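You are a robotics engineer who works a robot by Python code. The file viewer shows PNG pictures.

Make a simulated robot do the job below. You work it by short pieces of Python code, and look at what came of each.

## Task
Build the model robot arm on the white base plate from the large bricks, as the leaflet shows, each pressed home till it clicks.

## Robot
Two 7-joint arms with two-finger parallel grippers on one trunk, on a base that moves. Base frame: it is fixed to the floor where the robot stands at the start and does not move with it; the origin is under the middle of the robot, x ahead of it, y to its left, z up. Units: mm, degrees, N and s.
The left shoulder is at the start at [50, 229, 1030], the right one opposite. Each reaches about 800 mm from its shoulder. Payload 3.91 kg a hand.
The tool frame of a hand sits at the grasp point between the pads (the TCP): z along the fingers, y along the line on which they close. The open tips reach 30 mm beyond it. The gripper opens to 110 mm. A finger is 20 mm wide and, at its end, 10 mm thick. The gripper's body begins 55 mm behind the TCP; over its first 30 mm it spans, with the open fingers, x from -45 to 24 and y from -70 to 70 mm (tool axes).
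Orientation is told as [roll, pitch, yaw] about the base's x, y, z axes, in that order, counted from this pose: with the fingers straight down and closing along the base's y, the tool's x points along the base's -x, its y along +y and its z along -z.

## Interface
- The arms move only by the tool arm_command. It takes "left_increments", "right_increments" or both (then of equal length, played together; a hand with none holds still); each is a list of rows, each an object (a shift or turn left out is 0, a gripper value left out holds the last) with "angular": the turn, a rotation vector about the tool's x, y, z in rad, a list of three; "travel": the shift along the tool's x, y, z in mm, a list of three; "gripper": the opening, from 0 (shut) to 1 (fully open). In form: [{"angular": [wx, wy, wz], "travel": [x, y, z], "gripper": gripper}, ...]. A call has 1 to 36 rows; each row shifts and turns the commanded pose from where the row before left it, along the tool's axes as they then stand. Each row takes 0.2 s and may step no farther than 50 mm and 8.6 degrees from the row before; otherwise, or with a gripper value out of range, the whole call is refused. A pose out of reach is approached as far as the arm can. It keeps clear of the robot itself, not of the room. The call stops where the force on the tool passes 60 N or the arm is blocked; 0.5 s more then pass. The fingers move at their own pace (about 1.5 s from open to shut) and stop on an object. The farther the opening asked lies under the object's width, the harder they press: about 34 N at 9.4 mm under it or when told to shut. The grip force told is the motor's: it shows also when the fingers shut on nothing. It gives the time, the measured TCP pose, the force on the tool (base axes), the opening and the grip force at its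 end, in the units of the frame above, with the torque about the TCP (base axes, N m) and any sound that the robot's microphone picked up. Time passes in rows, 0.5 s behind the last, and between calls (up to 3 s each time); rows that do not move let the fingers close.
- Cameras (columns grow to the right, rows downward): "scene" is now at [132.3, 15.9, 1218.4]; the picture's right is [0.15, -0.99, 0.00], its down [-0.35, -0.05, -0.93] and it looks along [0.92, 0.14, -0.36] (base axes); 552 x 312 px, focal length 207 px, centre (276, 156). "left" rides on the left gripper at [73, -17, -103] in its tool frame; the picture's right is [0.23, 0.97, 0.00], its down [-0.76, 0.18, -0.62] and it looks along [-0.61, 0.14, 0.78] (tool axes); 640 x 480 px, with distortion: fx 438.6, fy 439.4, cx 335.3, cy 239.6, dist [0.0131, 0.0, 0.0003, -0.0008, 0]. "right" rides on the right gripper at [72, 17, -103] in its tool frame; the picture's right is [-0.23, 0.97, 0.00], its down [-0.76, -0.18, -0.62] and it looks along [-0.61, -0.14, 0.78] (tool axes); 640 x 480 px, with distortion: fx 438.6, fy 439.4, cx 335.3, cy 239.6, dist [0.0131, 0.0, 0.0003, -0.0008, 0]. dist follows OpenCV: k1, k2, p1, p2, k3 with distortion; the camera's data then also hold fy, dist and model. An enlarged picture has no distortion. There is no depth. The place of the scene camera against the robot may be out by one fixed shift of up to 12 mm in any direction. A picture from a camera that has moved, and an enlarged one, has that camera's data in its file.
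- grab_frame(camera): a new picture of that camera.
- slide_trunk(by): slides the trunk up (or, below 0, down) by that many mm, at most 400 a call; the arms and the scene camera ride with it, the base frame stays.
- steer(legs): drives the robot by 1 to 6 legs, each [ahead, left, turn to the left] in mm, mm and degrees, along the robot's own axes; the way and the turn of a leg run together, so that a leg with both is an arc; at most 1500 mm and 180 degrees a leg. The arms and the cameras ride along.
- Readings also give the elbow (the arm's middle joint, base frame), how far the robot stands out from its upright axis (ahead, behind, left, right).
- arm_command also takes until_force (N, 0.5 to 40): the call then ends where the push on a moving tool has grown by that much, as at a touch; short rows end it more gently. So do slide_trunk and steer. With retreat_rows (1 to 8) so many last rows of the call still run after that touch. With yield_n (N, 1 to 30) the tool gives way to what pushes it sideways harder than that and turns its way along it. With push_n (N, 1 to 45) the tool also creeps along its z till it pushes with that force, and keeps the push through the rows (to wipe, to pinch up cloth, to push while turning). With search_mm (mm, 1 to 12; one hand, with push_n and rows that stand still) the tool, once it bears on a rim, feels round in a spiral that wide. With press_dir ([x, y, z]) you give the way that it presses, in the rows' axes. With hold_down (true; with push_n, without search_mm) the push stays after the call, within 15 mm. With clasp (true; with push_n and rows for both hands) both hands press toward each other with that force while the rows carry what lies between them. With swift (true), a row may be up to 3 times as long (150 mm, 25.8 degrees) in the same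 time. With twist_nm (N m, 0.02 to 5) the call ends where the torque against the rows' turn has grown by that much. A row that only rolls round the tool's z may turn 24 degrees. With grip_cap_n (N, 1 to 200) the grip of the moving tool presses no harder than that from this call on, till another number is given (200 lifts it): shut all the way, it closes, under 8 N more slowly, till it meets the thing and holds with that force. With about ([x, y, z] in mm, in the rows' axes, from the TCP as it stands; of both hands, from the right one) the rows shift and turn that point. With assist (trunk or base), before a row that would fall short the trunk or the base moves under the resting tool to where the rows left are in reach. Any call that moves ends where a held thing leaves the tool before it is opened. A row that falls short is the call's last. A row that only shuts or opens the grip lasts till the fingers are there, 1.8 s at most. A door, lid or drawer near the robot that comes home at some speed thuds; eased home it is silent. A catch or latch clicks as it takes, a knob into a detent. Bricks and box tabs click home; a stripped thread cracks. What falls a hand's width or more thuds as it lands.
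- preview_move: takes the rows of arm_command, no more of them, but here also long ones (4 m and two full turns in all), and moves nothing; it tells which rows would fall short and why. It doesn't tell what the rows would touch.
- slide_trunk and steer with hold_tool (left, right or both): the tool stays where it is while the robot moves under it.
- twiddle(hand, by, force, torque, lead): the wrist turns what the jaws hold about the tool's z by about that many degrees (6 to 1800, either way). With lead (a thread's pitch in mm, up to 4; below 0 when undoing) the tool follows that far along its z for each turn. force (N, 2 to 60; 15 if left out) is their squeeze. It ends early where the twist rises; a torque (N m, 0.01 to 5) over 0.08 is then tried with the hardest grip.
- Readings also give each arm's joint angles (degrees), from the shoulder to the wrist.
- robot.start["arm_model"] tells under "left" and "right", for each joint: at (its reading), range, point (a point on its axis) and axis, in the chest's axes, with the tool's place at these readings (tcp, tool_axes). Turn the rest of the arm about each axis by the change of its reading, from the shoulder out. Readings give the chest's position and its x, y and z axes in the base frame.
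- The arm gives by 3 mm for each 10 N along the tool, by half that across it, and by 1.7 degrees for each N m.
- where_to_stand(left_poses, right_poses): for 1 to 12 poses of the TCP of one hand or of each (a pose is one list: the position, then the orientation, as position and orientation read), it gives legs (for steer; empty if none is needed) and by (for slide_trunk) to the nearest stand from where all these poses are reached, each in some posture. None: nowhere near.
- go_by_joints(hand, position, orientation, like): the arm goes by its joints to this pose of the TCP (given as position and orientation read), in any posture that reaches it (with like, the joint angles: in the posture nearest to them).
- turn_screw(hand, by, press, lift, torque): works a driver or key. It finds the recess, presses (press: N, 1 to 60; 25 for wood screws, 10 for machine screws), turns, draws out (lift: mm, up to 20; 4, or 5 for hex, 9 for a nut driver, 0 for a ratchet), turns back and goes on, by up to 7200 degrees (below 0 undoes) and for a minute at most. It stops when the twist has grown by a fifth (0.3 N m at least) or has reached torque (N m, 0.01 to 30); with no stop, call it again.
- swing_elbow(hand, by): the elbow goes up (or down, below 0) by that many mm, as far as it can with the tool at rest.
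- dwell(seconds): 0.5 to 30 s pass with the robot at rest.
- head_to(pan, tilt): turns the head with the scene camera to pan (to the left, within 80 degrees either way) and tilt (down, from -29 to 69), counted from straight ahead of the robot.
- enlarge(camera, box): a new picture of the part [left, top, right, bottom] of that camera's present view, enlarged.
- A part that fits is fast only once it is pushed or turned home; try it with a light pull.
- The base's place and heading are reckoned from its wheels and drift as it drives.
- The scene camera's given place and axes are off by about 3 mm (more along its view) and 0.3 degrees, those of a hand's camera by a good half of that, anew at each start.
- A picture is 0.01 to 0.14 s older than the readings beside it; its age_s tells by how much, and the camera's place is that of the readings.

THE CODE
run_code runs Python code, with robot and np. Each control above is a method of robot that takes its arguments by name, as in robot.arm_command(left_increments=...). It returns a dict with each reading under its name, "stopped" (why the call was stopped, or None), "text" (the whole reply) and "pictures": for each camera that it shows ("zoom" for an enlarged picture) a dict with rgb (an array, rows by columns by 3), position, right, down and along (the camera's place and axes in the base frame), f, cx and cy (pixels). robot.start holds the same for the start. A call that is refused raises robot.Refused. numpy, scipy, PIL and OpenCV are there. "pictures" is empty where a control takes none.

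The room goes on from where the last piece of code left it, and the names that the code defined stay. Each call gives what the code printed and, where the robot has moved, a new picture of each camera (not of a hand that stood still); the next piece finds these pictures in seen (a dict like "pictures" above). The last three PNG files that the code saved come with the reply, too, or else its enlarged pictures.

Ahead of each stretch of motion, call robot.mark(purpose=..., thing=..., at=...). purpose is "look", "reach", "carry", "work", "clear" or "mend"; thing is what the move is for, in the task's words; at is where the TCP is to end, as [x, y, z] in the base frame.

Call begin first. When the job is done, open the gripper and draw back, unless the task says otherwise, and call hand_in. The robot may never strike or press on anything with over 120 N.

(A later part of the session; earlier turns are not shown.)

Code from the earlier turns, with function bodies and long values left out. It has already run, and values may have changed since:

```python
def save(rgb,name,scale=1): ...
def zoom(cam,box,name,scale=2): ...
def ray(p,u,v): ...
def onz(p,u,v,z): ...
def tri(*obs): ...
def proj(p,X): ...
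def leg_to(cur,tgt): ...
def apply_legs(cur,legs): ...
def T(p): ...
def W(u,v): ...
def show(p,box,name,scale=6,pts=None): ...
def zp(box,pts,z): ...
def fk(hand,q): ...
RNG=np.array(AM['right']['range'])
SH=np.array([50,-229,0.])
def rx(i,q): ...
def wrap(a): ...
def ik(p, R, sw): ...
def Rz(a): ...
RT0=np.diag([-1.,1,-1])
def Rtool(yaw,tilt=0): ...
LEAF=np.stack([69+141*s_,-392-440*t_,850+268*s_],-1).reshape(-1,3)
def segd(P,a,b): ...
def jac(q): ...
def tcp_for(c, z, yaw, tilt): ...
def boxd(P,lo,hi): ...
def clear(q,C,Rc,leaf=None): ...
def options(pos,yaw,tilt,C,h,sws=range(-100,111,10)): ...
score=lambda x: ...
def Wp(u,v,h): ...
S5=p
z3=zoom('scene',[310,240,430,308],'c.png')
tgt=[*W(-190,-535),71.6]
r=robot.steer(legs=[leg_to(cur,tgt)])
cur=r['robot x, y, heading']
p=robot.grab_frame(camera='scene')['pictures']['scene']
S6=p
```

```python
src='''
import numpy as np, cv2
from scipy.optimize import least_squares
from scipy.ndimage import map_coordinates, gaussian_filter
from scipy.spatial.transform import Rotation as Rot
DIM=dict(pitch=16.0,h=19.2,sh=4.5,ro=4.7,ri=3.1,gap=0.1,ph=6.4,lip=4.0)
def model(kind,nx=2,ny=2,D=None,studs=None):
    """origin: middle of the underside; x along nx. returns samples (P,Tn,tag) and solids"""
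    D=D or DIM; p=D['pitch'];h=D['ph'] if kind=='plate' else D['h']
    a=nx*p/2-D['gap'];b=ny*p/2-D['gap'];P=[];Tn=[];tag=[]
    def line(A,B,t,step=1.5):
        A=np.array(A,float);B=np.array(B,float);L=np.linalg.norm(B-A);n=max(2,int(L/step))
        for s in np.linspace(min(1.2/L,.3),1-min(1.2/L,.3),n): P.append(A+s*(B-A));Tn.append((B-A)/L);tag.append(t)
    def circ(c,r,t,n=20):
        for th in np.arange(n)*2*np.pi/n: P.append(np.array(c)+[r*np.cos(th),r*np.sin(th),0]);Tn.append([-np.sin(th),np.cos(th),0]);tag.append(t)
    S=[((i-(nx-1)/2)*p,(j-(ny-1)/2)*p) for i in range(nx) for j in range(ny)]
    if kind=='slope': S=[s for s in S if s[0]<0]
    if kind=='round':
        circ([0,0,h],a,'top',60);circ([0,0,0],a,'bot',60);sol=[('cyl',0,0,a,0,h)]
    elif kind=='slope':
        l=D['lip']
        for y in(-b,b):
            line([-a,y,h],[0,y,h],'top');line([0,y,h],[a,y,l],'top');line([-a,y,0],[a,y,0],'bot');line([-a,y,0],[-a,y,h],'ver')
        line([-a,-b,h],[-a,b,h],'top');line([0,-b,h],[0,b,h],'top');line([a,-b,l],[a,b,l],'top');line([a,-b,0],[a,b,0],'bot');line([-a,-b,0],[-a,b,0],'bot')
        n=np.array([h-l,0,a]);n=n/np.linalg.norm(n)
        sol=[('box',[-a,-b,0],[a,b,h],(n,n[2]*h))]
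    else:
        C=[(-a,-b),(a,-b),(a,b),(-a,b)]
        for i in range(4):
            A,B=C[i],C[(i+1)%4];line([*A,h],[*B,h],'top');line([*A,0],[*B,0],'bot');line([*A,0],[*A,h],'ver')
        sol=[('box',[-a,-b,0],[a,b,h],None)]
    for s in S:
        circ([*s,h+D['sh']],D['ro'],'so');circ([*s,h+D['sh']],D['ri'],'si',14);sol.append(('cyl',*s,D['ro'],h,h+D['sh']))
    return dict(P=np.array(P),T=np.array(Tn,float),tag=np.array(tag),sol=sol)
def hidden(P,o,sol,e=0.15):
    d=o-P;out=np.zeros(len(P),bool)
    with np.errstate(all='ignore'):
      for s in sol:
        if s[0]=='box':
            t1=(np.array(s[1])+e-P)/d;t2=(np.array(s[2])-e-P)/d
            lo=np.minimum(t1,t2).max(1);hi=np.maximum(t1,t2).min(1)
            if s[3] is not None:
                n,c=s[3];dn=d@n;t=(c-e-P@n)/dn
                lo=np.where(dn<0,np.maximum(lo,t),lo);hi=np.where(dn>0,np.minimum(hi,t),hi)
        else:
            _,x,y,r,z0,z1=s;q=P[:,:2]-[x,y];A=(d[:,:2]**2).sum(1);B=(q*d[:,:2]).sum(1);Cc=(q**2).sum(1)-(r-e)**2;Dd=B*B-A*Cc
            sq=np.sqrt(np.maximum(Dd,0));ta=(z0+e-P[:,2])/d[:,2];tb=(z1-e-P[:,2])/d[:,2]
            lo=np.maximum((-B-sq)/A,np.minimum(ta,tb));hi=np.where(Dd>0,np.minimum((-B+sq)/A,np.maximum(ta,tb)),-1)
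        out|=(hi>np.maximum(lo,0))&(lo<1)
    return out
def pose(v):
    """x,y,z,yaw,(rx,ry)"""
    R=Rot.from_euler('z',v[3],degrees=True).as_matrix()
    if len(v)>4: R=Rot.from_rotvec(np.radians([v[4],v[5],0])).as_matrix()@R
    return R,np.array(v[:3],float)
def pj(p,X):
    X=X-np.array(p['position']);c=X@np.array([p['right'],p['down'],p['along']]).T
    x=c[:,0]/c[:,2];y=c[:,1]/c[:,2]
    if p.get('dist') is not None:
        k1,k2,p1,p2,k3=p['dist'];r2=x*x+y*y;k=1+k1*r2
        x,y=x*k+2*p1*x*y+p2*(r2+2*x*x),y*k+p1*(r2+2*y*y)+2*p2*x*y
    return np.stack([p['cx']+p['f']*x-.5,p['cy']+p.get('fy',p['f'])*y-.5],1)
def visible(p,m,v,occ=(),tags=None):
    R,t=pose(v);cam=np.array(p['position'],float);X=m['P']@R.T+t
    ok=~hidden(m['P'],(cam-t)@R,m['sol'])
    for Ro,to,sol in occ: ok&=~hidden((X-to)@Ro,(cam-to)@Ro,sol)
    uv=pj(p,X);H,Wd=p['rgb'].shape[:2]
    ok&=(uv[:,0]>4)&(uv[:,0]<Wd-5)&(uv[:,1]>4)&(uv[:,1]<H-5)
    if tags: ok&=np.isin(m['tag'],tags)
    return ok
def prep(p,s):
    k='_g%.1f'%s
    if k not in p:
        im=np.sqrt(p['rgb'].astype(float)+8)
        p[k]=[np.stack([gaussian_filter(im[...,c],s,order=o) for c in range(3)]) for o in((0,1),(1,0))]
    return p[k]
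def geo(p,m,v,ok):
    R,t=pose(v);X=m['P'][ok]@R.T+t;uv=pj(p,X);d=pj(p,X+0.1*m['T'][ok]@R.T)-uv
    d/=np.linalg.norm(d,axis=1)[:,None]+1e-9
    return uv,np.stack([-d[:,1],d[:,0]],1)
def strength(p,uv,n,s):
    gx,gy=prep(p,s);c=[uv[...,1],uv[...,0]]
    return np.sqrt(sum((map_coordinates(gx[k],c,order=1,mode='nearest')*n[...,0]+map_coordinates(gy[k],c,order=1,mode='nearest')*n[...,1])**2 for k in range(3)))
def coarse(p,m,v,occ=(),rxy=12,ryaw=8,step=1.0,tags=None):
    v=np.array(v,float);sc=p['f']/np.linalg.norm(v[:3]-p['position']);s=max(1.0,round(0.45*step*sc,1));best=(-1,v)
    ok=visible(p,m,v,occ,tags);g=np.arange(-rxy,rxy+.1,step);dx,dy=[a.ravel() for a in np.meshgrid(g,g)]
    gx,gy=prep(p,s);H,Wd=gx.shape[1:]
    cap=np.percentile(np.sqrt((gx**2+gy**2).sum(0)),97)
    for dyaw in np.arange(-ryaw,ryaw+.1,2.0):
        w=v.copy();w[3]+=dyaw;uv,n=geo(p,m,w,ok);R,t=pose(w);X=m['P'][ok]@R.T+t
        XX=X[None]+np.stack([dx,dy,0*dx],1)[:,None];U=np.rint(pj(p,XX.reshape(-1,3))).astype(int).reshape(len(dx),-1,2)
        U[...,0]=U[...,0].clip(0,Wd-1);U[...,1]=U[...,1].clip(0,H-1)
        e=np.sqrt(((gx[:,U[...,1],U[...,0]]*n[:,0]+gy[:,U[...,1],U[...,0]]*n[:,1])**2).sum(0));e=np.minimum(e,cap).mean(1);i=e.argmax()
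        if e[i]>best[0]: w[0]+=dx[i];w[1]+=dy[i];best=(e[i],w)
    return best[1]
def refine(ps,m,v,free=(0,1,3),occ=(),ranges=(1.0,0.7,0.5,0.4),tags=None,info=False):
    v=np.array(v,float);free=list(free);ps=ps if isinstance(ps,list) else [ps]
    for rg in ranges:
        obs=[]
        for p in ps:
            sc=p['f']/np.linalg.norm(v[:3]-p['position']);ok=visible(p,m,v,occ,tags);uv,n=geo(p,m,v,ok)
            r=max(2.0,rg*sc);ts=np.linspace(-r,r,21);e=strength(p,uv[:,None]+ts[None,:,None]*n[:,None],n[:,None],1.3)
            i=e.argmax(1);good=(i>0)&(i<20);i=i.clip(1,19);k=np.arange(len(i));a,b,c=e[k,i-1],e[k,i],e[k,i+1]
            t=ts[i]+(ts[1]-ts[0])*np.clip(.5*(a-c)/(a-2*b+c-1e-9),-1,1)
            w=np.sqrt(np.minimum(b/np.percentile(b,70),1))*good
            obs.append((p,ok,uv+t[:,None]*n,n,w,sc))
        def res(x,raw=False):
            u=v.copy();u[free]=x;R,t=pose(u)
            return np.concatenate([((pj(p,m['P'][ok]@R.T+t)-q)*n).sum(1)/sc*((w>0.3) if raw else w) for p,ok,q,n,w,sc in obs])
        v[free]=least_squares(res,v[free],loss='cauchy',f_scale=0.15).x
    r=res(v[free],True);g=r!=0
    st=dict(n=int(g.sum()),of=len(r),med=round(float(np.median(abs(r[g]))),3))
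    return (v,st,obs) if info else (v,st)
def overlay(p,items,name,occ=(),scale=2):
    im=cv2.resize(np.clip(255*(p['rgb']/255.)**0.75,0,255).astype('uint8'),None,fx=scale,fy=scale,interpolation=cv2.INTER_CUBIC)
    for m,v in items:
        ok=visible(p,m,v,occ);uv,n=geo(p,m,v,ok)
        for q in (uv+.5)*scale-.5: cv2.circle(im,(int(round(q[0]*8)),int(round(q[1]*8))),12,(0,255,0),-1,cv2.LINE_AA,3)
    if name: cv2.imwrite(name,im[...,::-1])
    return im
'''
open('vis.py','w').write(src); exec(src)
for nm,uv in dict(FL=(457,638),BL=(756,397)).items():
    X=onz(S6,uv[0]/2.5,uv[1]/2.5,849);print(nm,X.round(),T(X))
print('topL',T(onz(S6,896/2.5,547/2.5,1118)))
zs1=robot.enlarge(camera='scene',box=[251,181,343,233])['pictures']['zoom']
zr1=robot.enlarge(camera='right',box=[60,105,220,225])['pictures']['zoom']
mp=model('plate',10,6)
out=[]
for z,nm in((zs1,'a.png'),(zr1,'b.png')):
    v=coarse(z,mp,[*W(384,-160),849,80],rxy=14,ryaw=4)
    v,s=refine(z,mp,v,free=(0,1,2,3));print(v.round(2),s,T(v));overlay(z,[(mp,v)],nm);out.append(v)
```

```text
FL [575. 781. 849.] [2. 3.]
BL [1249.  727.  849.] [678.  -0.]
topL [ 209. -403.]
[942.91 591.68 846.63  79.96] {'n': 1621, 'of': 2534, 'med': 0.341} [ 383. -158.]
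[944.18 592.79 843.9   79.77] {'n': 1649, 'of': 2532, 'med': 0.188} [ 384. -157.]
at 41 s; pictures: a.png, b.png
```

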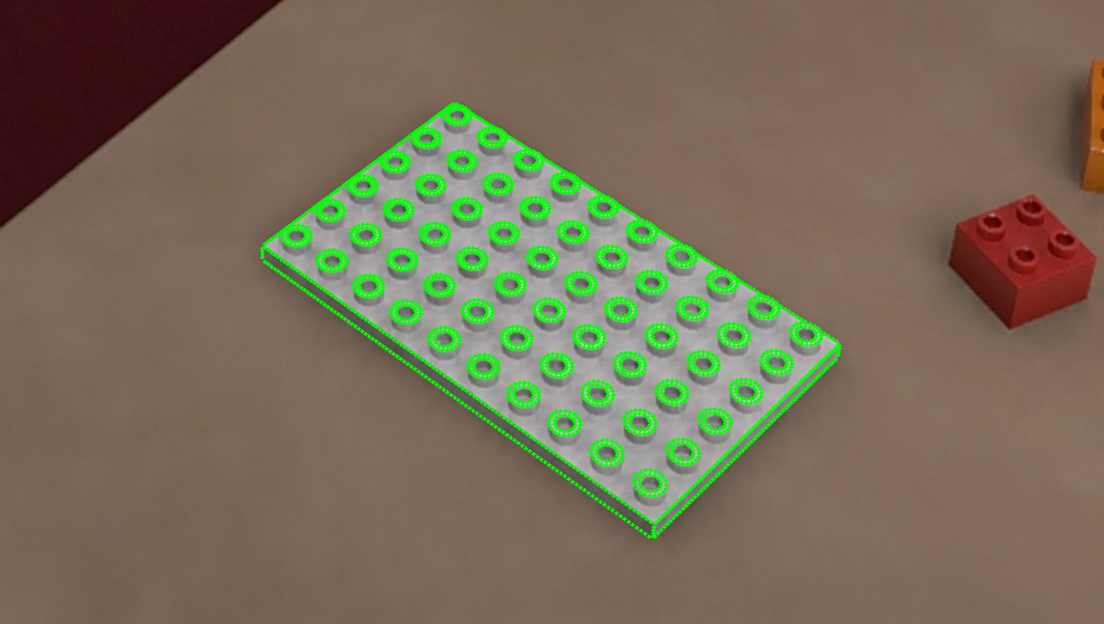

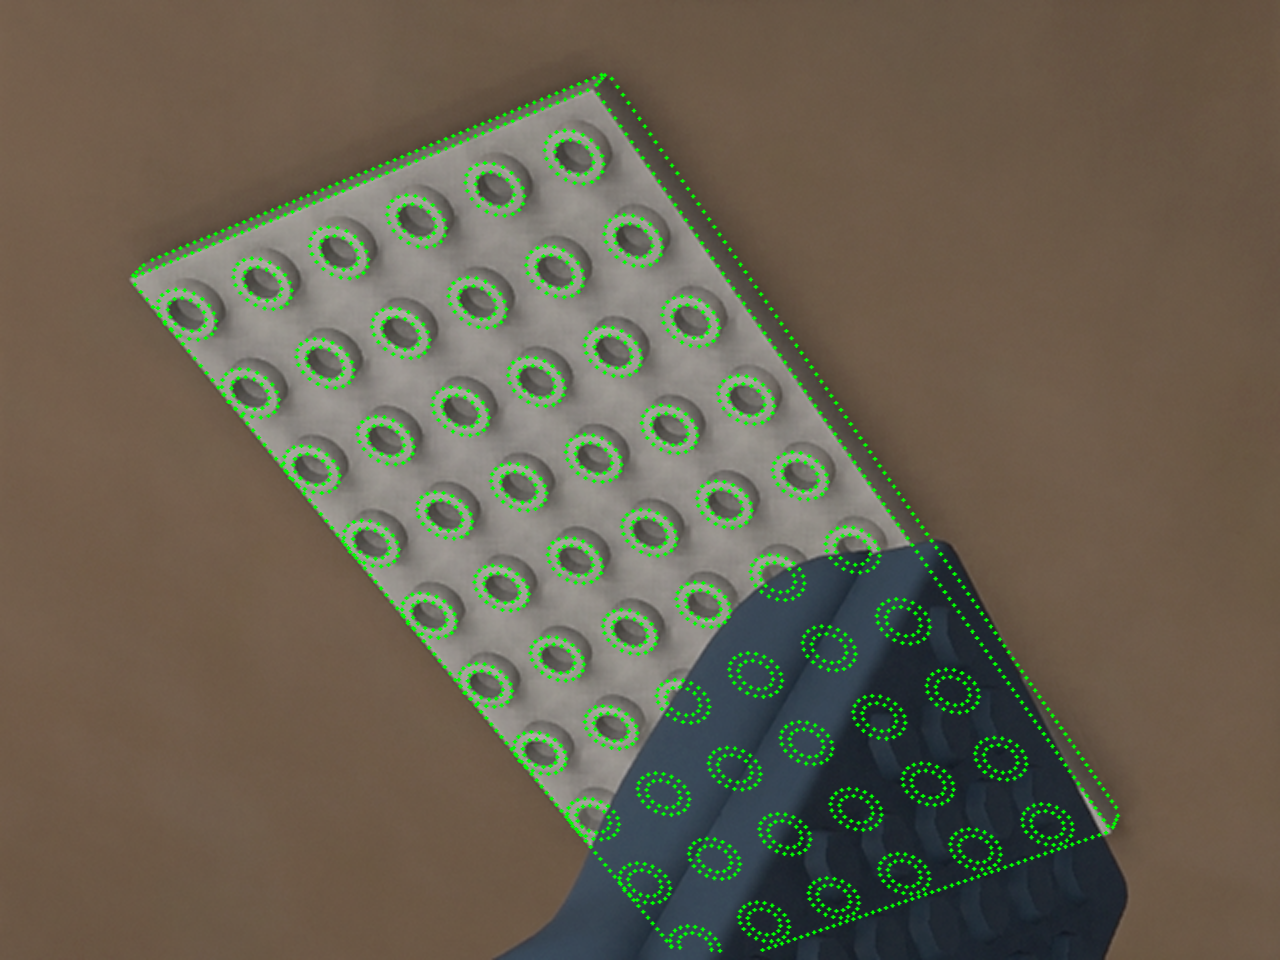

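```python
FL=np.array([575,780.])
LEAFB=np.array([[*W(a,b),c] for a,b,c in LEAF])
LAST=r
def chest(r=None):
    r=r or LAST;return np.array(r['chest position'],float),np.array(r['chest axes'],float).T
def opts(pos,R,sws=range(-60,101,5),wrist=1):
    C,Rc=chest();o=[]
    for sw in sws:
        for q in ik(Rc.T@(np.array(pos)-C),Rc.T@R,sw):
            if q[0]<0 or q[2]>0 or q[5]*wrist<0: continue
            m=np.minimum(q-RNG[:,0],RNG[:,1]-q);o.append((sw,q,m[[0,1,2,4,5,6]].min(),clear(q,C,Rc,LEAFB),np.linalg.svd(jac(q))[1][-1]))
    return o
def best(pos,R,**k):
    o=opts(pos,R,**k)
    return max(o,key=lambda x:min(x[2]/14,x[3]/75,x[4]/0.15,(x[1][0]-20)/40)) if o else None
def fmt(b): return None if b is None else f"sw {b[0]} q {b[1].round()} marg {b[2]:.0f} clr {b[3]:.0f} sv {b[4]:.2f}"
def pathchk(q0,q1,n=15):
    C,Rc=chest();o=[]
    for s in np.linspace(0,1,n):
        q=np.array(q0)*(1-s)+np.array(q1)*s;p,R,pts,_=fk('right',q);o.append([*(C+Rc@p),clear(q,C,Rc,LEAFB)])
    o=np.array(o);d=o[-1,:3]-o[0,:3];dev=np.linalg.norm(np.cross(o[:,:3]-o[0,:3],d),axis=1).max()/np.linalg.norm(d)
    return dict(minclr=o[:,3].min().round(),minz=o[:,2].min().round(),maxz=o[:,2].max().round(),dev=dev.round(),maxu=max(T(x)[0] for x in o)),o
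C,Rc=chest();print('shoulder',T(C+Rc@SH))
tk=[('b2',(468,-733),847,-17,0),('b2p',(366,-126),853,84,0),('b1',(622,-715),847,3,25),('b1p',(398,-129),853,-6,25),('red',(489,-273),847,64,0),('redp',(379,-208),853,84,0),
('round2',(463,-815),847,-45,0),('round2',(463,-815),847,45,0),('r2p',(387,-128),872,84,0),('black',(482,-902),847,-45,15),('black',(482,-902),847,-45,0),('o3',(306,-330),847,45,0),('o23',(570,-277),847,21,20),('o23p',(387,-136),911,84,20),('round1',(91,-353),847,116,-25),('o1',(559,-380),847,47,0),('g26',(580,-490),847,97,0),('g26',(580,-490),847,-83,0),('g26p',(383,-176),930,84,0),('slope2',(359,-666),847,-50,0),('slope2',(359,-666),847,130,0)]
for nm,c,z,yaw,tilt in tk:
    p=tcp_for(W(*c),z,yaw-4.3,tilt);R=Rtool(yaw-4.3+180,-tilt)
    print(nm,fmt(best(p,R)),'| hover',fmt(best(p+[0,0,80],R)))
R=Rtool(158.5);pos=[*W(468,-733),1000];b=best(pos,R);print(pos,fmt(b),pathchk(LAST['right_joint angles'],b[1])[0])
```

```text
shoulder [  38. -544.]
b2 sw 50 q [  88.  127. -134.   74.  -72.   48.   32.] marg 13 clr 81 sv 0.28 | hover sw 45 q [  68.  130. -118.   82.  -64.   50.   32.] marg 17 clr 132 sv 0.32
b2p sw 50 q [  85.   43. -131.   51.  -62.   55.   -8.] marg 16 clr 67 sv 0.22 | hover sw 60 q [  95.   50. -126.   62.  -70.   64.   -2.] marg 21 clr 95 sv 0.27
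b1 sw 65 q [ 113.  120. -142.   50.  -81.   34.    7.] marg 5 clr 33 sv 0.17 | hover sw 45 q [  76.  118. -124.   62.  -61.   29.    7.] marg 23 clr 105 sv 0.20
b1p sw 50 q [  86.   41. -132.   60.  -97.   56.  113.] marg 15 clr 66 sv 0.26 | hover sw 60 q [  95.   48. -127.   70. -101.   67.  111.] marg 20 clr 94 sv 0.32
red sw 50 q [  81.   65. -126.   53.  -62.   54.   -8.] marg 21 clr 70 sv 0.21 | hover sw 65 q [  93.   73. -121.   63.  -76.   66.   -1.] marg 26 clr 88 sv 0.26
redp sw 55 q [  89.   60. -130.   71.  -75.   51.   -1.] marg 17 clr 81 sv 0.27 | hover sw 65 q [ 100.   66. -128.   80.  -80.   63.    2.] marg 19 clr 98 sv 0.32
round2 sw 50 q [  92.  132. -136.   62.  -66.   51.   43.] marg 11 clr 62 sv 0.26 | hover sw 35 q [  67.  131. -127.   71.  -48.   48.   39.] marg 16 clr 130 sv 0.30
round2 sw 50 q [  92.  132. -136.   62.  -66.   51.  -47.] marg 11 clr 62 sv 0.26 | hover sw 35 q [  67.  131. -127.   71.  -48.   48.  -51.] marg 16 clr 130 sv 0.30
r2p sw 50 q [  87.   44. -131.   49.  -60.   57.  -12.] marg 16 clr 72 sv 0.21 | hover sw 60 q [  97.   51. -127.   58.  -68.   66.   -6.] marg 20 clr 99 sv 0.26
black sw 50 q [  95.  135. -138.   56.  -77.   40.   44.] marg 9 clr 42 sv 0.22 | hover sw 30 q [  69.  133. -134.   66.  -53.   35.   38.] marg 13 clr 116 sv 0.26
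black sw 60 q [ 114.  127. -142.   22.  -64.   65.   17.] marg 5 clr 13 sv 0.08 | hover sw 50 q [  88.  131. -130.   42.  -56.   65.   24.] marg 16 clr 84 sv 0.18
o3 sw 65 q [  75.   83. -114.  106. -105.   54.   59.] marg 33 clr 48 sv 0.33 | hover sw 75 q [  55.   91.  -79.  114. -100.   67.   57.] marg 48 clr 58 sv 0.41
o23 sw 45 q [  80.   66. -130.   52.  -75.   35.   44.] marg 17 clr 69 sv 0.16 | hover sw 60 q [  97.   75. -130.   63.  -89.   47.   48.] marg 17 clr 90 sv 0.22
o23p sw 60 q [  96.   64. -130.   77.  -78.   37.    1.] marg 17 clr 93 sv 0.22 | hover sw 70 q [ 107.   69. -127.   83.  -82.   50.    3.] marg 20 clr 104 sv 0.28
round1 sw 60 q [  88.   36. -137.  117.  -97.   67.   41.] marg 10 clr 39 sv 0.40 | hover sw 70 q [  94.   45. -126.  127.  -92.   80.   40.] marg 21 clr 57 sv 0.47
o1 sw 40 q [  76.   72. -130.   42.  -48.   54.  -13.] marg 17 clr 67 sv 0.15 | hover sw 60 q [  98.   82. -131.   55.  -69.   65.   -3.] marg 16 clr 88 sv 0.19
g26 sw 35 q [  68.   82. -126.   43.  -43.   52.  -76.] marg 21 clr 71 sv 0.14 | hover sw 60 q [  71.   94. -103.   55.  -69.   65.  -65.] marg 44 clr 88 sv 0.24
g26 sw 35 q [  68.   82. -126.   43.  -43.   52.  104.] marg 21 clr 71 sv 0.14 | hover sw 60 q [  71.   94. -103.   55.  -69.   65.  115.] marg 44 clr 88 sv 0.24
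g26p sw 65 q [  95.   61. -123.   71.  -78.   64.   -1.] marg 24 clr 93 sv 0.30 | hover sw 70 q [ 108.   63. -125.   76.  -77.   74.    0.] marg 22 clr 110 sv 0.33
slope2 sw 25 q [  56.  122. -128.  106.  -83.   21.   99.] marg 19 clr 70 sv 0.15 | hover sw 35 q [  52.  136. -114.  114.  -78.   33.   92.] marg 11 clr 89 sv 0.24
slope2 sw 25 q [  56.  122. -128.  106.  -83.   21.  -81.] marg 19 clr 70 sv 0.15 | hover sw 35 q [  52.  136. -114.  114.  -78.   33.  -88.] marg 11 clr 89 sv 0.24
[np.float64(986.723235726056), np.float64(13.97325297136888), 1000] sw 45 q [  62.  133. -112.   85.  -61.   52.   31.] marg 14 clr 148 sv 0.34 {'minclr': np.float64(89.0), 'minz': np.float64(980.0), 'maxz': np.float64(1307.0), 'dev': np.float64(222.0), 'maxu': np.float64(468.0)}
at 41 s; pictures: none, as the robot has not moved
```

```python
from scipy.spatial.transform import Slerp
from scipy.interpolate import PchipInterpolator, CubicSpline
def Rof(o): return Rot.from_euler('xyz',o,degrees=True).as_matrix()@RT0
def oof(R): return Rot.from_matrix(R@RT0).as_euler('xyz',degrees=True)
def tcp(r=None):
    r=r or LAST;return np.array(r['right_position'],float),Rof(r['right_orientation'])
def mkrows(poses,grips=None,start=None):
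    p,R=start or tcp();rows=[]
    for i,(q,S) in enumerate(poses):
        row={"travel":[float(x) for x in R.T@(q-p)],"angular":[float(x) for x in Rot.from_matrix(R.T@S).as_rotvec()]}
        if grips is not None and grips[i] is not None: row['gripper']=float(grips[i])
        rows.append(row);p,R=q,S
    return rows
def path(vias,R1=None,step=40,astep=7.0,ease=True,nmin=2,rspan=(0,1)):
    p0,R0=tcp();R1=R0 if R1 is None else R1
    P=np.array([p0]+[np.array(v,float) for v in vias]);s=np.r_[0,np.cumsum(np.linalg.norm(np.diff(P,axis=0),axis=1)+1e-6)]
    f=PchipInterpolator(s/s[-1],P) if len(P)>2 else (lambda t:P[0]+t*(P[1]-P[0]))
    rv=Rot.from_matrix(R1@R0.T).as_rotvec()
    for n in range(nmin,200):
        t=np.arange(n+1)/n
        if ease: t=0.6*t+0.4*(3*t**2-2*t**3)
        a=np.clip((t-rspan[0])/(rspan[1]-rspan[0]),0,1);Q=np.array([f(x) for x in t])
        if np.linalg.norm(np.diff(Q,axis=0),axis=1).max()<=step and np.degrees(np.linalg.norm(rv))*np.diff(a).max()<=astep: break
    return [(Q[i],Rot.from_rotvec(rv*a[i]).as_matrix()@R0) for i in range(1,n+1)]
def swivel(r=None):
    r=r or LAST;p,R,pts,_=fk('right',r['right_joint angles']);n=pts[5]-pts[1];n/=np.linalg.norm(n);up=np.array([0,0,1.])-n[2]*n;up/=np.linalg.norm(up);e=pts[3]-pts[1]
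    return np.degrees(np.arctan2(e@np.cross(n,up),e@up))
def rep(r):
    global LAST;LAST=r;C,Rc=chest()
    skip=('t','left_','right_','trunk','robot x','stands','chest','head')
    extra=[l for l in r['text'].split('\n') if not(l.startswith('t:') or l.startswith(skip[1:]))]
    print('pos',r['right_position'],'ori',r['right_orientation'],'F',r['right_contact_force'],'M',r['right_moment'],'gap',r['right_finger_gap'],'grip',r['right_grasp_force'])
    print('  q',r['right_joint angles'],'elbow',T(r['right_elbow']),r['right_elbow'][2],'sw %.0f clr %.0f'%(swivel(),clear(r['right_joint angles'],C,Rc,LEAFB)),'chestz',C[2],extra)
    return r
def arm(rows,**k): return rep(robot.arm_command(right_increments=rows,**k))
pp=path([[*W(260,-350),1270],[*W(430,-650),1160]],Rtool(158.5))
rows=mkrows(pp,[0.55]*len(pp));print(len(rows),robot.preview_move(right_increments=rows)['text'])
print(swivel())
robot.mark(purpose="reach",thing="blue brick",at=[*W(468,-733).round(),884])
r=arm(rows)
```

```text
18 right hand would fall short: row 8, 9, 10, 11, 12, 13, 14, 15, 16, 17, 18 (row 8: joint 6, 7 at its end (1 is at the shoulder); short by 31.0 mm and 5.0 degrees; another posture of the arm reaches the last pose; with assist the robot looks for a place from which the rows are in reach)
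99.57417955730453
pos [791.6, 429.2, 1274.7] ori [0.2, -0.1, 104.1] F [0.1, -0.5, 0.0] M [0.0, 0.01, 0.01] gap 60.2 grip 0.0
  q [154.5, 82.1, -120.2, 118.4, -65.4, 115.3, -172.4] elbow [ 342. -579.] 1327.7 sw 103 clr 116 chestz 1278.7 ['right hand out of reach, approached as far as the arm can: row 8 (row 8: joint 6, 7 at its end (1 is at the shoulder); short by 32.0 mm and 5.0 degrees)', "right joints allow a turn about the tool's z of: [340.0, 0.0]", 'stops so far: 1']
at 43 s; pictures: scene, right
```

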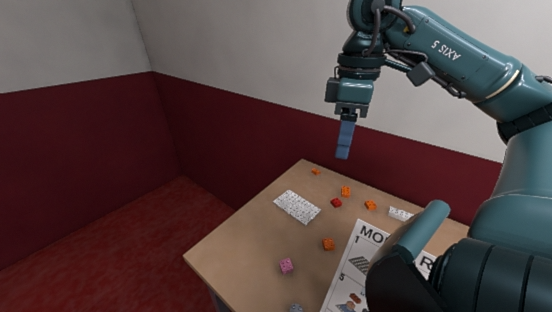

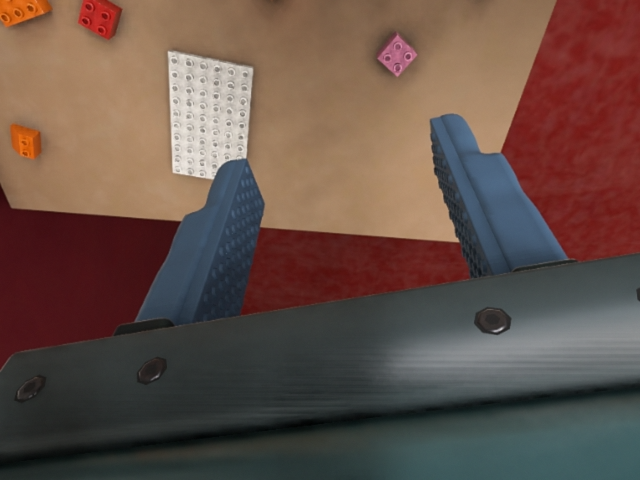

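```python
zr2=robot.enlarge(camera='right',box=[120,35,320,185])['pictures']['zoom']
v=coarse(zr2,mp,[943.5,592,845,80],rxy=8,ryaw=2);v,s=refine(zr2,mp,v,free=(0,1,2,3));print(v.round(2),s)
OBS=[('plate',zr2,LAST)]
R=Rtool(-21.5);pos=[*W(462,-731),985]
for b in opts(pos,R,sws=range(30,70,10)):
    print(fmt(b),pathchk(LAST['right_joint angles'],b[1])[0])
```

```text
[943.9  590.82 846.19  79.69] {'n': 2265, 'of': 2555, 'med': 0.185}
sw 30 q [  50.  129. -115.   85.  -47.   42. -156.] marg 16 clr 152 sv 0.32 {'minclr': np.float64(75.0), 'minz': np.float64(945.0), 'maxz': np.float64(1275.0), 'dev': np.float64(182.0), 'maxu': np.float64(462.0)}
sw 40 q [  59.  131. -114.   85.  -58.   48. -150.] marg 16 clr 148 sv 0.33 {'minclr': np.float64(71.0), 'minz': np.float64(951.0), 'maxz': np.float64(1275.0), 'dev': np.float64(174.0), 'maxu': np.float64(462.0)}
sw 50 q [  68.  134. -113.   85.  -68.   54. -146.] marg 13 clr 134 sv 0.34 {'minclr': np.float64(66.0), 'minz': np.float64(958.0), 'maxz': np.float64(1275.0), 'dev': np.float64(165.0), 'maxu': np.float64(462.0)}
sw 60 q [  77.  137. -112.   85.  -76.   60. -143.] marg 10 clr 116 sv 0.35 {'minclr': np.float64(59.0), 'minz': np.float64(967.0), 'maxz': np.float64(1275.0), 'dev': np.float64(157.0), 'maxu': np.float64(462.0)}
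at 43 s; pictures: 163_zoom.png
```

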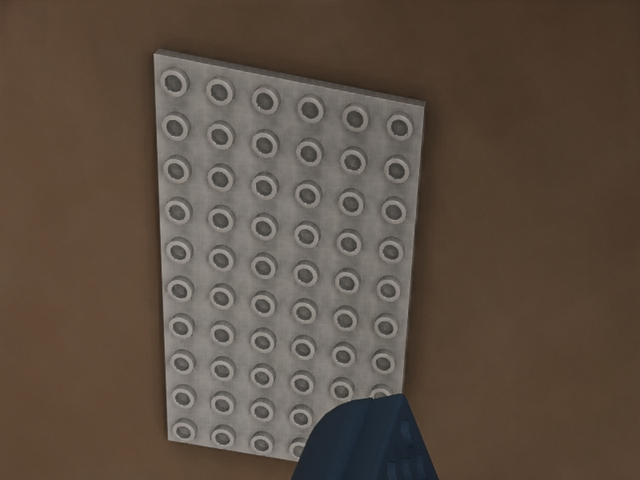

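```python
def ok(rows):
    t=robot.preview_move(right_increments=rows)['text']
    if 'short' in t: print('PREVIEW:',t);return False
    return True
pp=path([[*W(370,-480),1225],[*W(455,-715),1150]],Rtool(-21.5))
rows=mkrows(pp);print(len(rows))
if ok(rows): r=arm(rows)
```

```text
22
PREVIEW: right hand would fall short: row 2, 3, 4, 5, 6, 7, 8, 9, 10, 11, 12, 13, 14, 15, 18 (row 2: joint 1, 6, 7 at its end (1 is at the shoulder); short by 19.0 mm and 4.0 degrees; another posture of the arm reaches the last pose; with assist the robot looks for a place from which the rows are in reach)
at 43 s; pictures: scene
```

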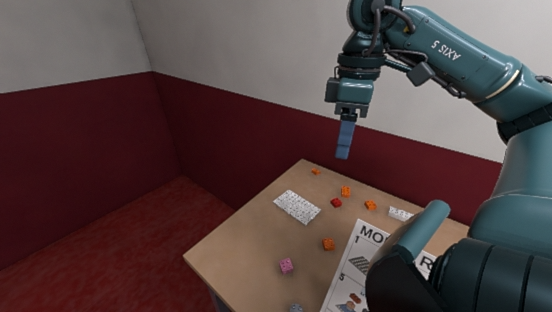

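```python
def goj(pos,R,b=None,minclr=35,**k):
    b=b or best(pos,R,**k);c=pathchk(LAST['right_joint angles'],b[1])[0];print(fmt(b),{k:float(v) for k,v in c.items()})
    assert c['minclr']>=minclr and c['dev']<195
    return rep(robot.go_by_joints(hand='right',position=[float(x) for x in pos],orientation=[float(x) for x in oof(R)],like=[float(x) for x in b[1]]))
R=Rtool(-21.5);pos=[*W(462,-731),1000]
r=goj(pos,R,opts(pos,R,sws=[45])[0])
```

```text
sw 45 q [  62.  134. -112.   86.  -62.   52. -148.] marg 13 clr 149 sv 0.34 {'minclr': 69.0, 'minz': 965.0, 'maxz': 1275.0, 'dev': 169.0, 'maxu': 462.0}
pos [981.3, 16.9, 1000.3] ori [0.1, 0.0, -21.7] F [0.0, 0.7, 0.3] M [-0.02, 0.05, 0.01] gap 60.2 grip 0.0
  q [61.4, 134.1, -111.5, 86.6, -61.6, 51.5, -147.9] elbow [ 221. -776.] 1368.8 sw 45 clr 149 chestz 1278.2 ['stops so far: 1']
at 47 s; pictures: scene, right
```

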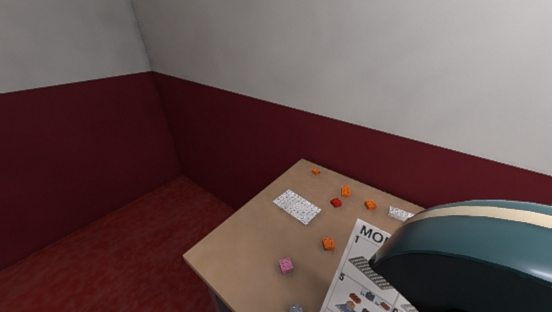

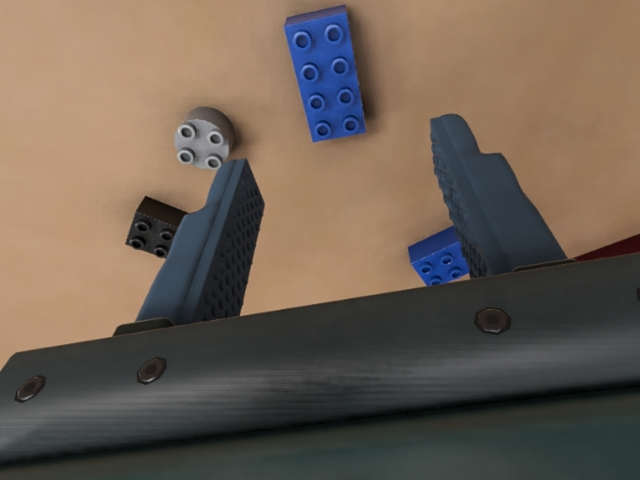

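```python
MD=dict(b1=('box',4,2),b2=('box',4,2),red=('box',2,2),black=('box',2,2),o1=('box',2,2),o3=('box',2,2),o23=('box',3,2),g26=('box',6,2),round1=('round',2,2),round2=('round',2,2),slope1=('slope',2,2),slope2=('slope',2,2),plate=('plate',10,6))
def M(k): return model(*MD[k])
def zoom_on(cam,k,v,margin=1.25,extra=None):
    p=robot.grab_frame(camera=cam)['pictures'][cam];m=M(k);R,t=pose(v);uv=pj(p,m['P']@R.T+t)
    if extra is not None: uv=np.vstack([uv,pj(p,extra)])
    H,Wd=p['rgb'].shape[:2];lo,hi=uv.min(0),uv.max(0);c=(lo+hi)/2;w=max((hi-lo)[0]*margin,(hi-lo)[1]*margin*Wd/H,Wd/6);w=min(w,Wd);h=w*H/Wd
    l=np.clip(c[0]-w/2,0,Wd-w);t_=np.clip(c[1]-h/2,0,H-h)
    return robot.enlarge(camera=cam,box=[int(l),int(t_),int(l+w),int(t_+h)])['pictures']['zoom']
def fingers(r=None):
    r=r or LAST;p,R=tcp(r);g=r['right_finger_gap']/2
    return [(R,p,[('box',[-11.5,g-0.5,-55],[11.5,g+12,31],None),('box',[-11.5,-g-12,-55],[11.5,-g+0.5,31],None),('box',[-13,g,-55],[13,g+19,8],None),('box',[-13,-g-19,-55],[13,-g,8],None),('box',[-47,-80,-90],[26,80,-53],None)])]
ZT=846.5
POS={k:np.array([*W(*c),ZT,a-4.3]) for k,c,a in [('b2',(468,-733),-17),('b1',(622,-715),93.4),('round2',(463,-815),45),('black',(482,-902),45),('red',(489,-273),64.5),('o1',(559,-380),47),('o3',(306,-330),45.6),('o23',(570,-277),21),('g26',(580,-490),97),('slope2',(359,-666),130),('slope1',(620,-114),-14.4),('round1',(91,-353),26)]}
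POS['plate']=np.array([943.8,591.5,ZT,79.8])
def locate(k,cam='right',rxy=12,ryaw=8,free=(0,1,3),name=None,margin=1.7,occ=None,v0=None):
    v0=POS[k] if v0 is None else v0
    occ=(fingers() if cam=='right' else []) if occ is None else occ;m=M(k);z=zoom_on(cam,k,v0,margin)
    v=coarse(z,m,v0,occ,rxy,ryaw) if rxy else v0
    v,s=refine(z,m,v,free,occ);print(k,v.round(2),s);im=overlay(z,[(m,v)],name,occ);OBS.append((k,z,LAST,v));return v,z,im
ims=[]
for k,ry in (('b2',8),('round2',10),('black',44),('b1',8)):
    v,z,im=locate(k,rxy=16,ryaw=ry,margin=1.9);POS[k]=v;ims.append(im)
    if k=='b2': zb2=z;print(refine(z,M(k),v,(0,1,2,3),fingers()))
cv2.imwrite('a.png',ims[0][...,::-1]);cv2.imwrite('b.png',np.hstack([cv2.resize(i,(640,480),interpolation=cv2.INTER_AREA) for i in ims[1:]])[...,::-1])
```

```text
b2 [982.75   9.57 846.5  -23.69] {'n': 484, 'of': 497, 'med': 0.125}
(array([982.68880866,   9.61793718, 846.78567414, -23.69487627]), {'n': 485, 'of': 497, 'med': 0.125})
round2 [969.72 -72.26 846.5   40.86] {'n': 199, 'of': 211, 'med': 0.109}
black [ 999.79 -149.26  846.5    26.14] {'n': 124, 'of': 135, 'med': 0.109}
b1 [1139.52   14.58  846.5    88.23] {'n': 127, 'of': 140, 'med': 0.119}
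at 47 s; pictures: a.png, b.png
```

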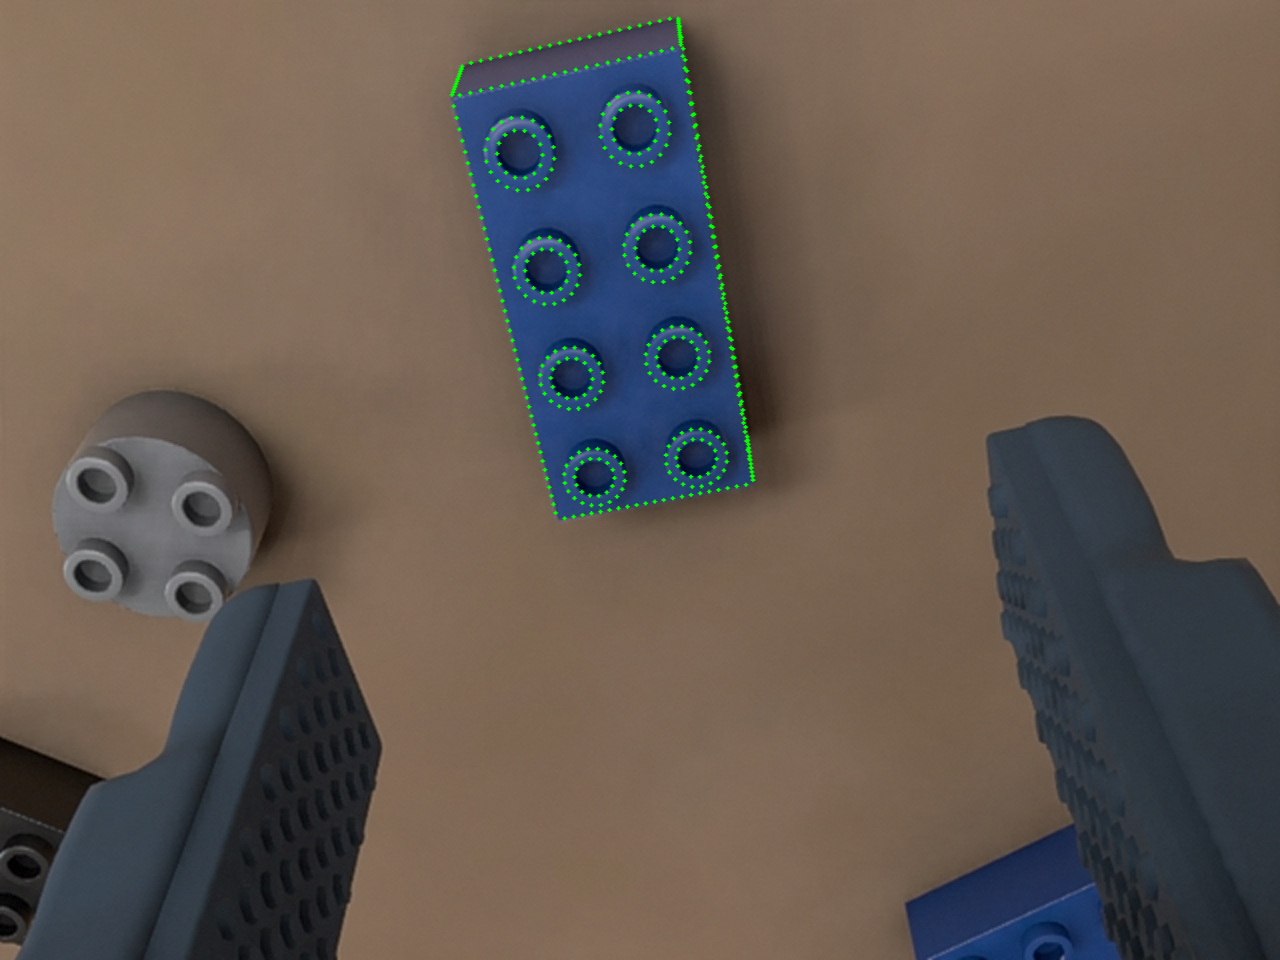

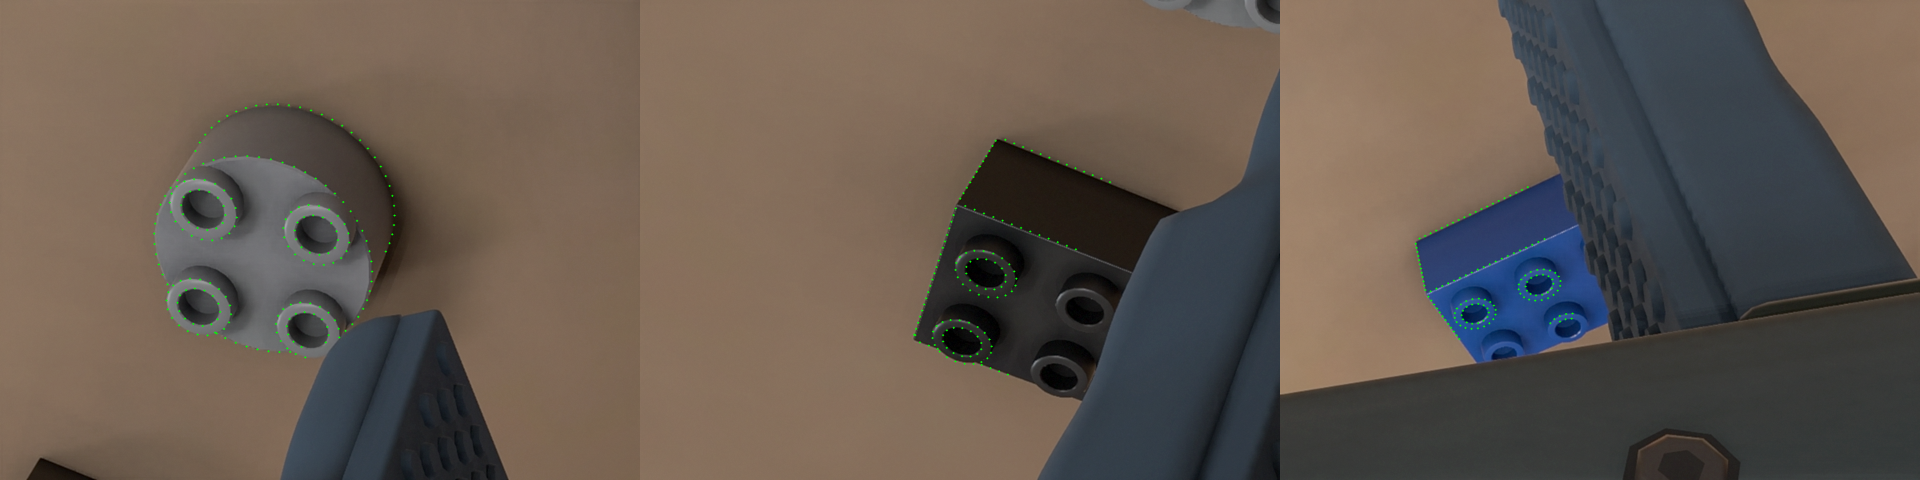

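```python
v=POS['b2'];R=Rtool(v[3])
rows=mkrows(path([[v[0],v[1],955]],R,step=25))
if ok(rows): r=arm(rows)
v,z,im=locate('b2',rxy=3,ryaw=2,margin=1.3,free=(0,1,2,3),name='a.png')
```

```text
pos [983.4, 9.6, 954.2] ori [0.2, -0.1, -23.6] F [0.2, -0.4, -0.3] M [0.04, 0.01, 0.0] gap 60.2 grip 0.0
  q [66.8, 129.6, -120.2, 81.8, -61.1, 47.0, -148.1] elbow [ 240. -768.] 1341.1 sw 42 clr 129 chestz 1278.2 ["right joints allow a turn about the tool's z of: [360.0, -30.0]", 'stops so far: 1']
b2 [984.02   8.73 847.18 -23.55] {'n': 485, 'of': 497, 'med': 0.085}
at 47 s; pictures: scene, right, a.png
```

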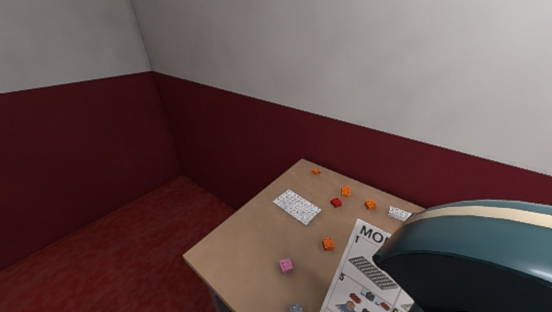

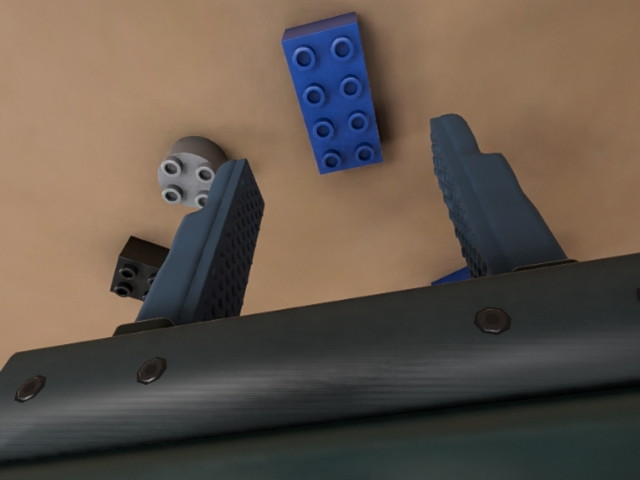

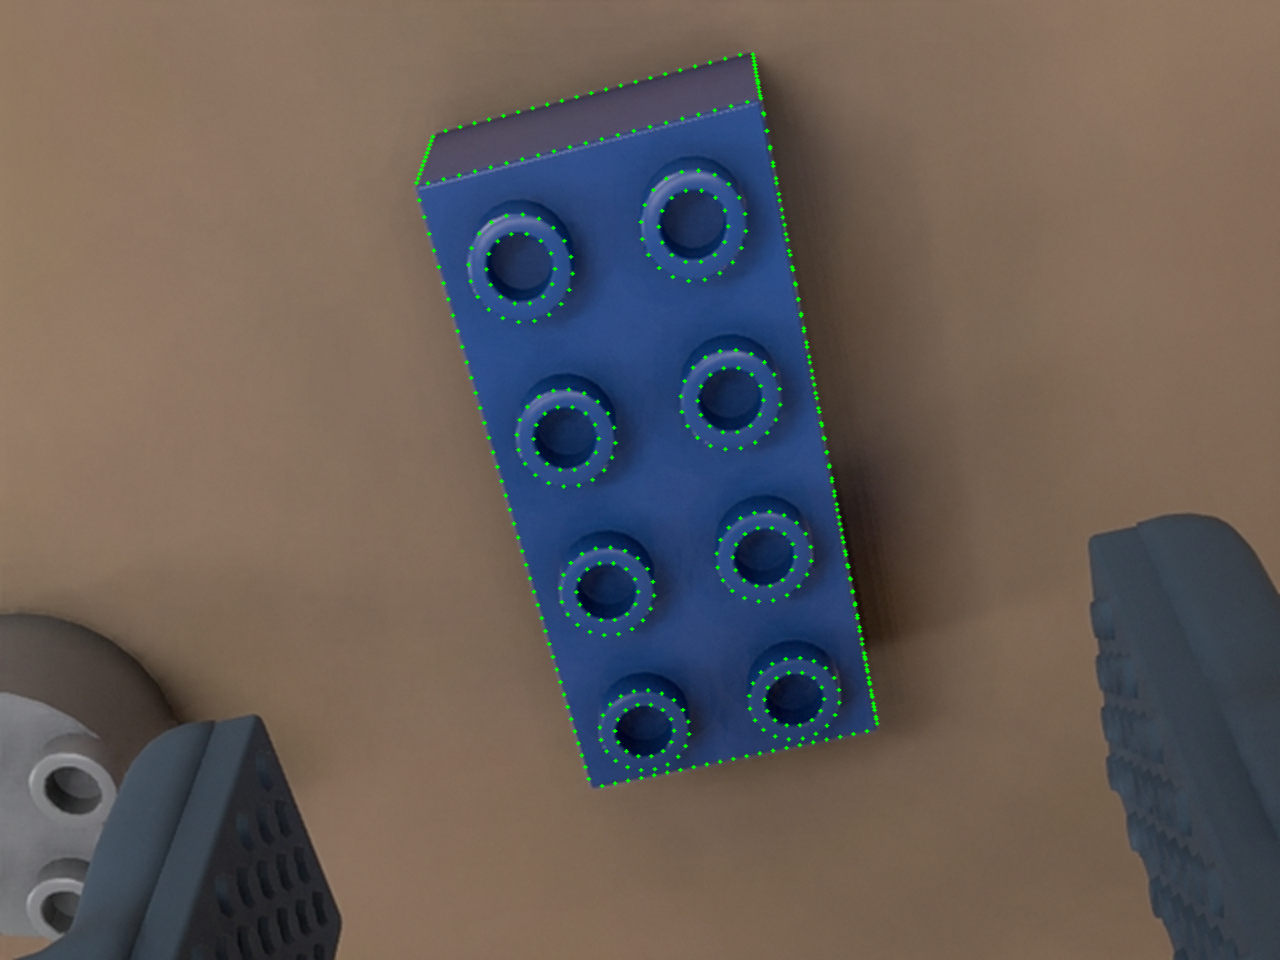

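```python
POS['b2']=v
p,R=tcp();g=LAST['right_finger_gap']/2;ims=[]
for box,sgn in (([190,140,297,220],-1),([400,100,507,180],1)):
    z=robot.enlarge(camera='right',box=box)['pictures']['zoom'];im=np.ascontiguousarray((255*(z['rgb']/255.)**0.6).astype('uint8'))
    X=np.array([[10,sgn*g,30],[-10,sgn*g,30],[10,sgn*(g+10),30],[10,sgn*g,10],[-10,sgn*g,10]])@R.T+p
    uv=pj(z,X);print(uv.round(1),z['f'],z['cx'],z['cy'])
    for q in uv: cv2.circle(im,tuple(int(round(x)) for x in q),3,(255,0,0),-1)
    ims.append(im)
cv2.imwrite('a.png',np.hstack(ims)[...,::-1])
print((z['position']-p)@R, np.array([z['right'],z['down'],z['along']])@R)
```

```text
[[330.7 127.1]
 [445.5 411.9]
 [165.3 162.5]
 [266.6 317.4]
 [399.2 617.2]] 2630.1 869.4 596.1
[[140.1 137.8]
 [176.6 456.5]
 [329.9  97.1]
 [205.8 312.3]
 [240.7 652.2]] 2628.0 -387.8 834.9
[  72.80709378   16.05180018 -102.97182531] [[-0.22733179  0.9738619   0.00169619]
 [-0.76329279 -0.1770743  -0.62129064]
 [-0.60476488 -0.14245769  0.78366421]]
at 47 s; pictures: a.png
```

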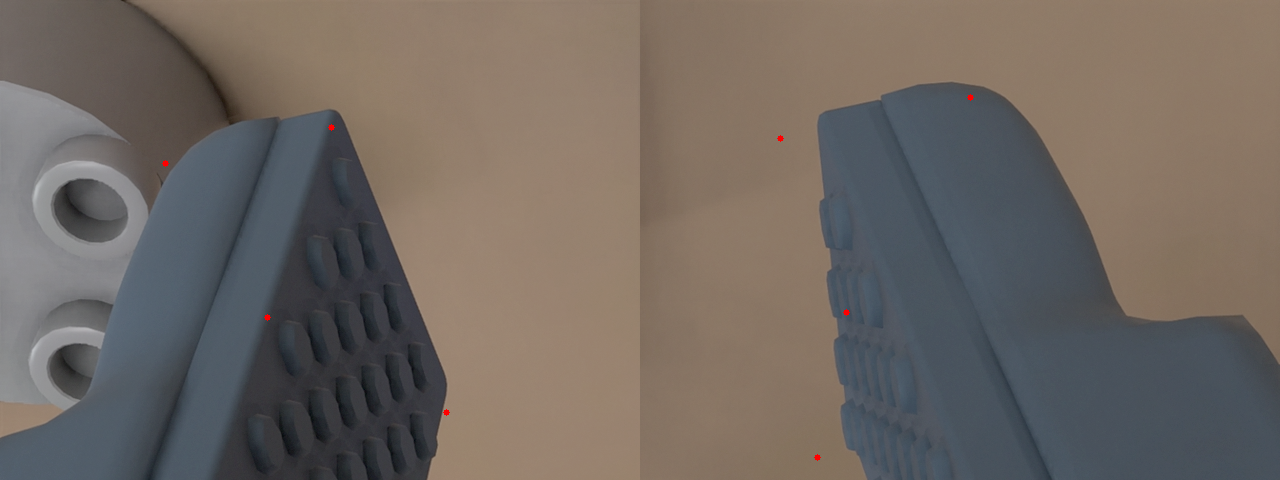

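```python
for pic,rr in [(robot.start['pictures']['right'],robot.start)]+[(o[1],o[2]) for o in OBS]:
    p,R=tcp(rr);print(((pic['position']-p)@R).round(2),(np.array([pic['right'],pic['down'],pic['along']])@R).round(4).ravel())
for i in range(3):
    g_=robot.grab_frame(camera='right');print(g_['pictures']['right']['position'],g_.get('right_position'),g_['text'][:80])
```

```text
[  73.2   17.4 -102. ] [-2.268e-01  9.739e-01  4.000e-04 -7.620e-01 -1.772e-01 -6.228e-01
 -6.065e-01 -1.415e-01  7.824e-01]
[  70.47   19.96 -102.65] [-0.2286  0.9735  0.0025 -0.7622 -0.1774 -0.6225 -0.6057 -0.1442  0.7826]
[  74.84   15.71 -102.57] [-0.2288  0.9735 -0.0014 -0.7605 -0.1796 -0.624  -0.6077 -0.1417  0.7815]
[  74.84   15.71 -102.57] [-0.2288  0.9735 -0.0014 -0.7605 -0.1796 -0.624  -0.6077 -0.1417  0.7815]
[  74.84   15.71 -102.57] [-0.2288  0.9735 -0.0014 -0.7605 -0.1796 -0.624  -0.6077 -0.1417  0.7815]
[  74.84   15.71 -102.57] [-0.2288  0.9735 -0.0014 -0.7605 -0.1796 -0.624  -0.6077 -0.1417  0.7815]
[  72.81   16.05 -102.97] [-0.2273  0.9739  0.0017 -0.7633 -0.1771 -0.6213 -0.6048 -0.1425  0.7837]
[ 922.8   53.2 1057.1] None taken
[ 922.8   53.2 1057.1] None taken
[ 922.8   53.2 1057.1] None taken
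at 47 s; pictures: none, as the robot has not moved
```

```python
_A=np.mean([(np.array([pic['right'],pic['down'],pic['along']])@tcp(rr)[1]) for pic,rr in [(robot.start['pictures']['right'],robot.start),(OBS[0][1],OBS[0][2]),(OBS[1][1],OBS[1][2]),(OBS[-1][1],OBS[-1][2])]],0)
U_,_,V_=np.linalg.svd(_A);HE=dict(t=np.array([72.1,14.65,-103.8]),A=U_@V_);A0=HE['A'].copy()
def fixpic(z,r=None,pR=None):
    p,R=pR or tcp(r);z['position']=p+R@HE['t'];z['right'],z['down'],z['along']=HE['A']@R.T;return z
def zoom_on(cam,k,v,margin=1.25,extra=None):
    p=robot.grab_frame(camera=cam)['pictures'][cam]
    if cam=='right': fixpic(p)
    m=M(k);R,t=pose(v);uv=pj(p,m['P']@R.T+t)
    if extra is not None: uv=np.vstack([uv,pj(p,extra)])
    H,Wd=p['rgb'].shape[:2];lo,hi=uv.min(0),uv.max(0);c=(lo+hi)/2;w=max((hi-lo)[0]*margin,(hi-lo)[1]*margin*Wd/H,Wd/6);w=min(w,Wd);h=w*H/Wd
    l=np.clip(c[0]-w/2,0,Wd-w);t_=np.clip(c[1]-h/2,0,H-h)
    z=robot.enlarge(camera=cam,box=[int(l),int(t_),int(l+w),int(t_+h)])['pictures']['zoom']
    return fixpic(z) if cam=='right' else z
for k,z,rr,v in OBS[1:]:
    fixpic(z,rr);v=coarse(z,M(k),v,fingers(rr),4,0,0.5);v,s=refine(z,M(k),v,(0,1,2,3),fingers(rr));print(k,v.round(2),s);POS[k]=v
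ZT=848.0
v=POS['b2'];R=Rtool(v[3])
rows=mkrows(path([[v[0],v[1],ZT+36.5]],R,step=25),None)
if ok(rows): r=arm(rows)
v,z,im=locate('b2',rxy=3,ryaw=2,margin=1.15,free=(0,1,2,3),name='a.png')
```

```text
b2 [984.27   7.48 847.86 -23.63] {'n': 485, 'of': 497, 'med': 0.126}
round2 [971.57 -74.94 846.7   40.95] {'n': 184, 'of': 197, 'med': 0.097}
black [1002.41 -154.2   844.44   26.49] {'n': 122, 'of': 128, 'med': 0.06}
b1 [1146.69   10.63  840.67   88.28] {'n': 59, 'of': 59, 'med': 0.04}
b2 [984.45   7.06 848.16 -23.59] {'n': 484, 'of': 497, 'med': 0.087}
pos [983.3, 7.4, 884.9] ori [-0.2, 0.4, -23.6] F [-0.2, 0.1, -0.1] M [-0.02, 0.01, 0.01] gap 60.2 grip 0.0
  q [78.4, 122.8, -135.8, 73.6, -59.2, 41.2, -150.7] elbow [ 262. -760.] 1293.6 sw 38 clr 100 chestz 1278.2 ["right joints allow a turn about the tool's z of: [360.0, -20.0]", 'stops so far: 1']
b2 [984.73   7.5  847.9  -23.59] {'n': 437, 'of': 449, 'med': 0.084}
at 49 s; pictures: scene, right, a.png
```

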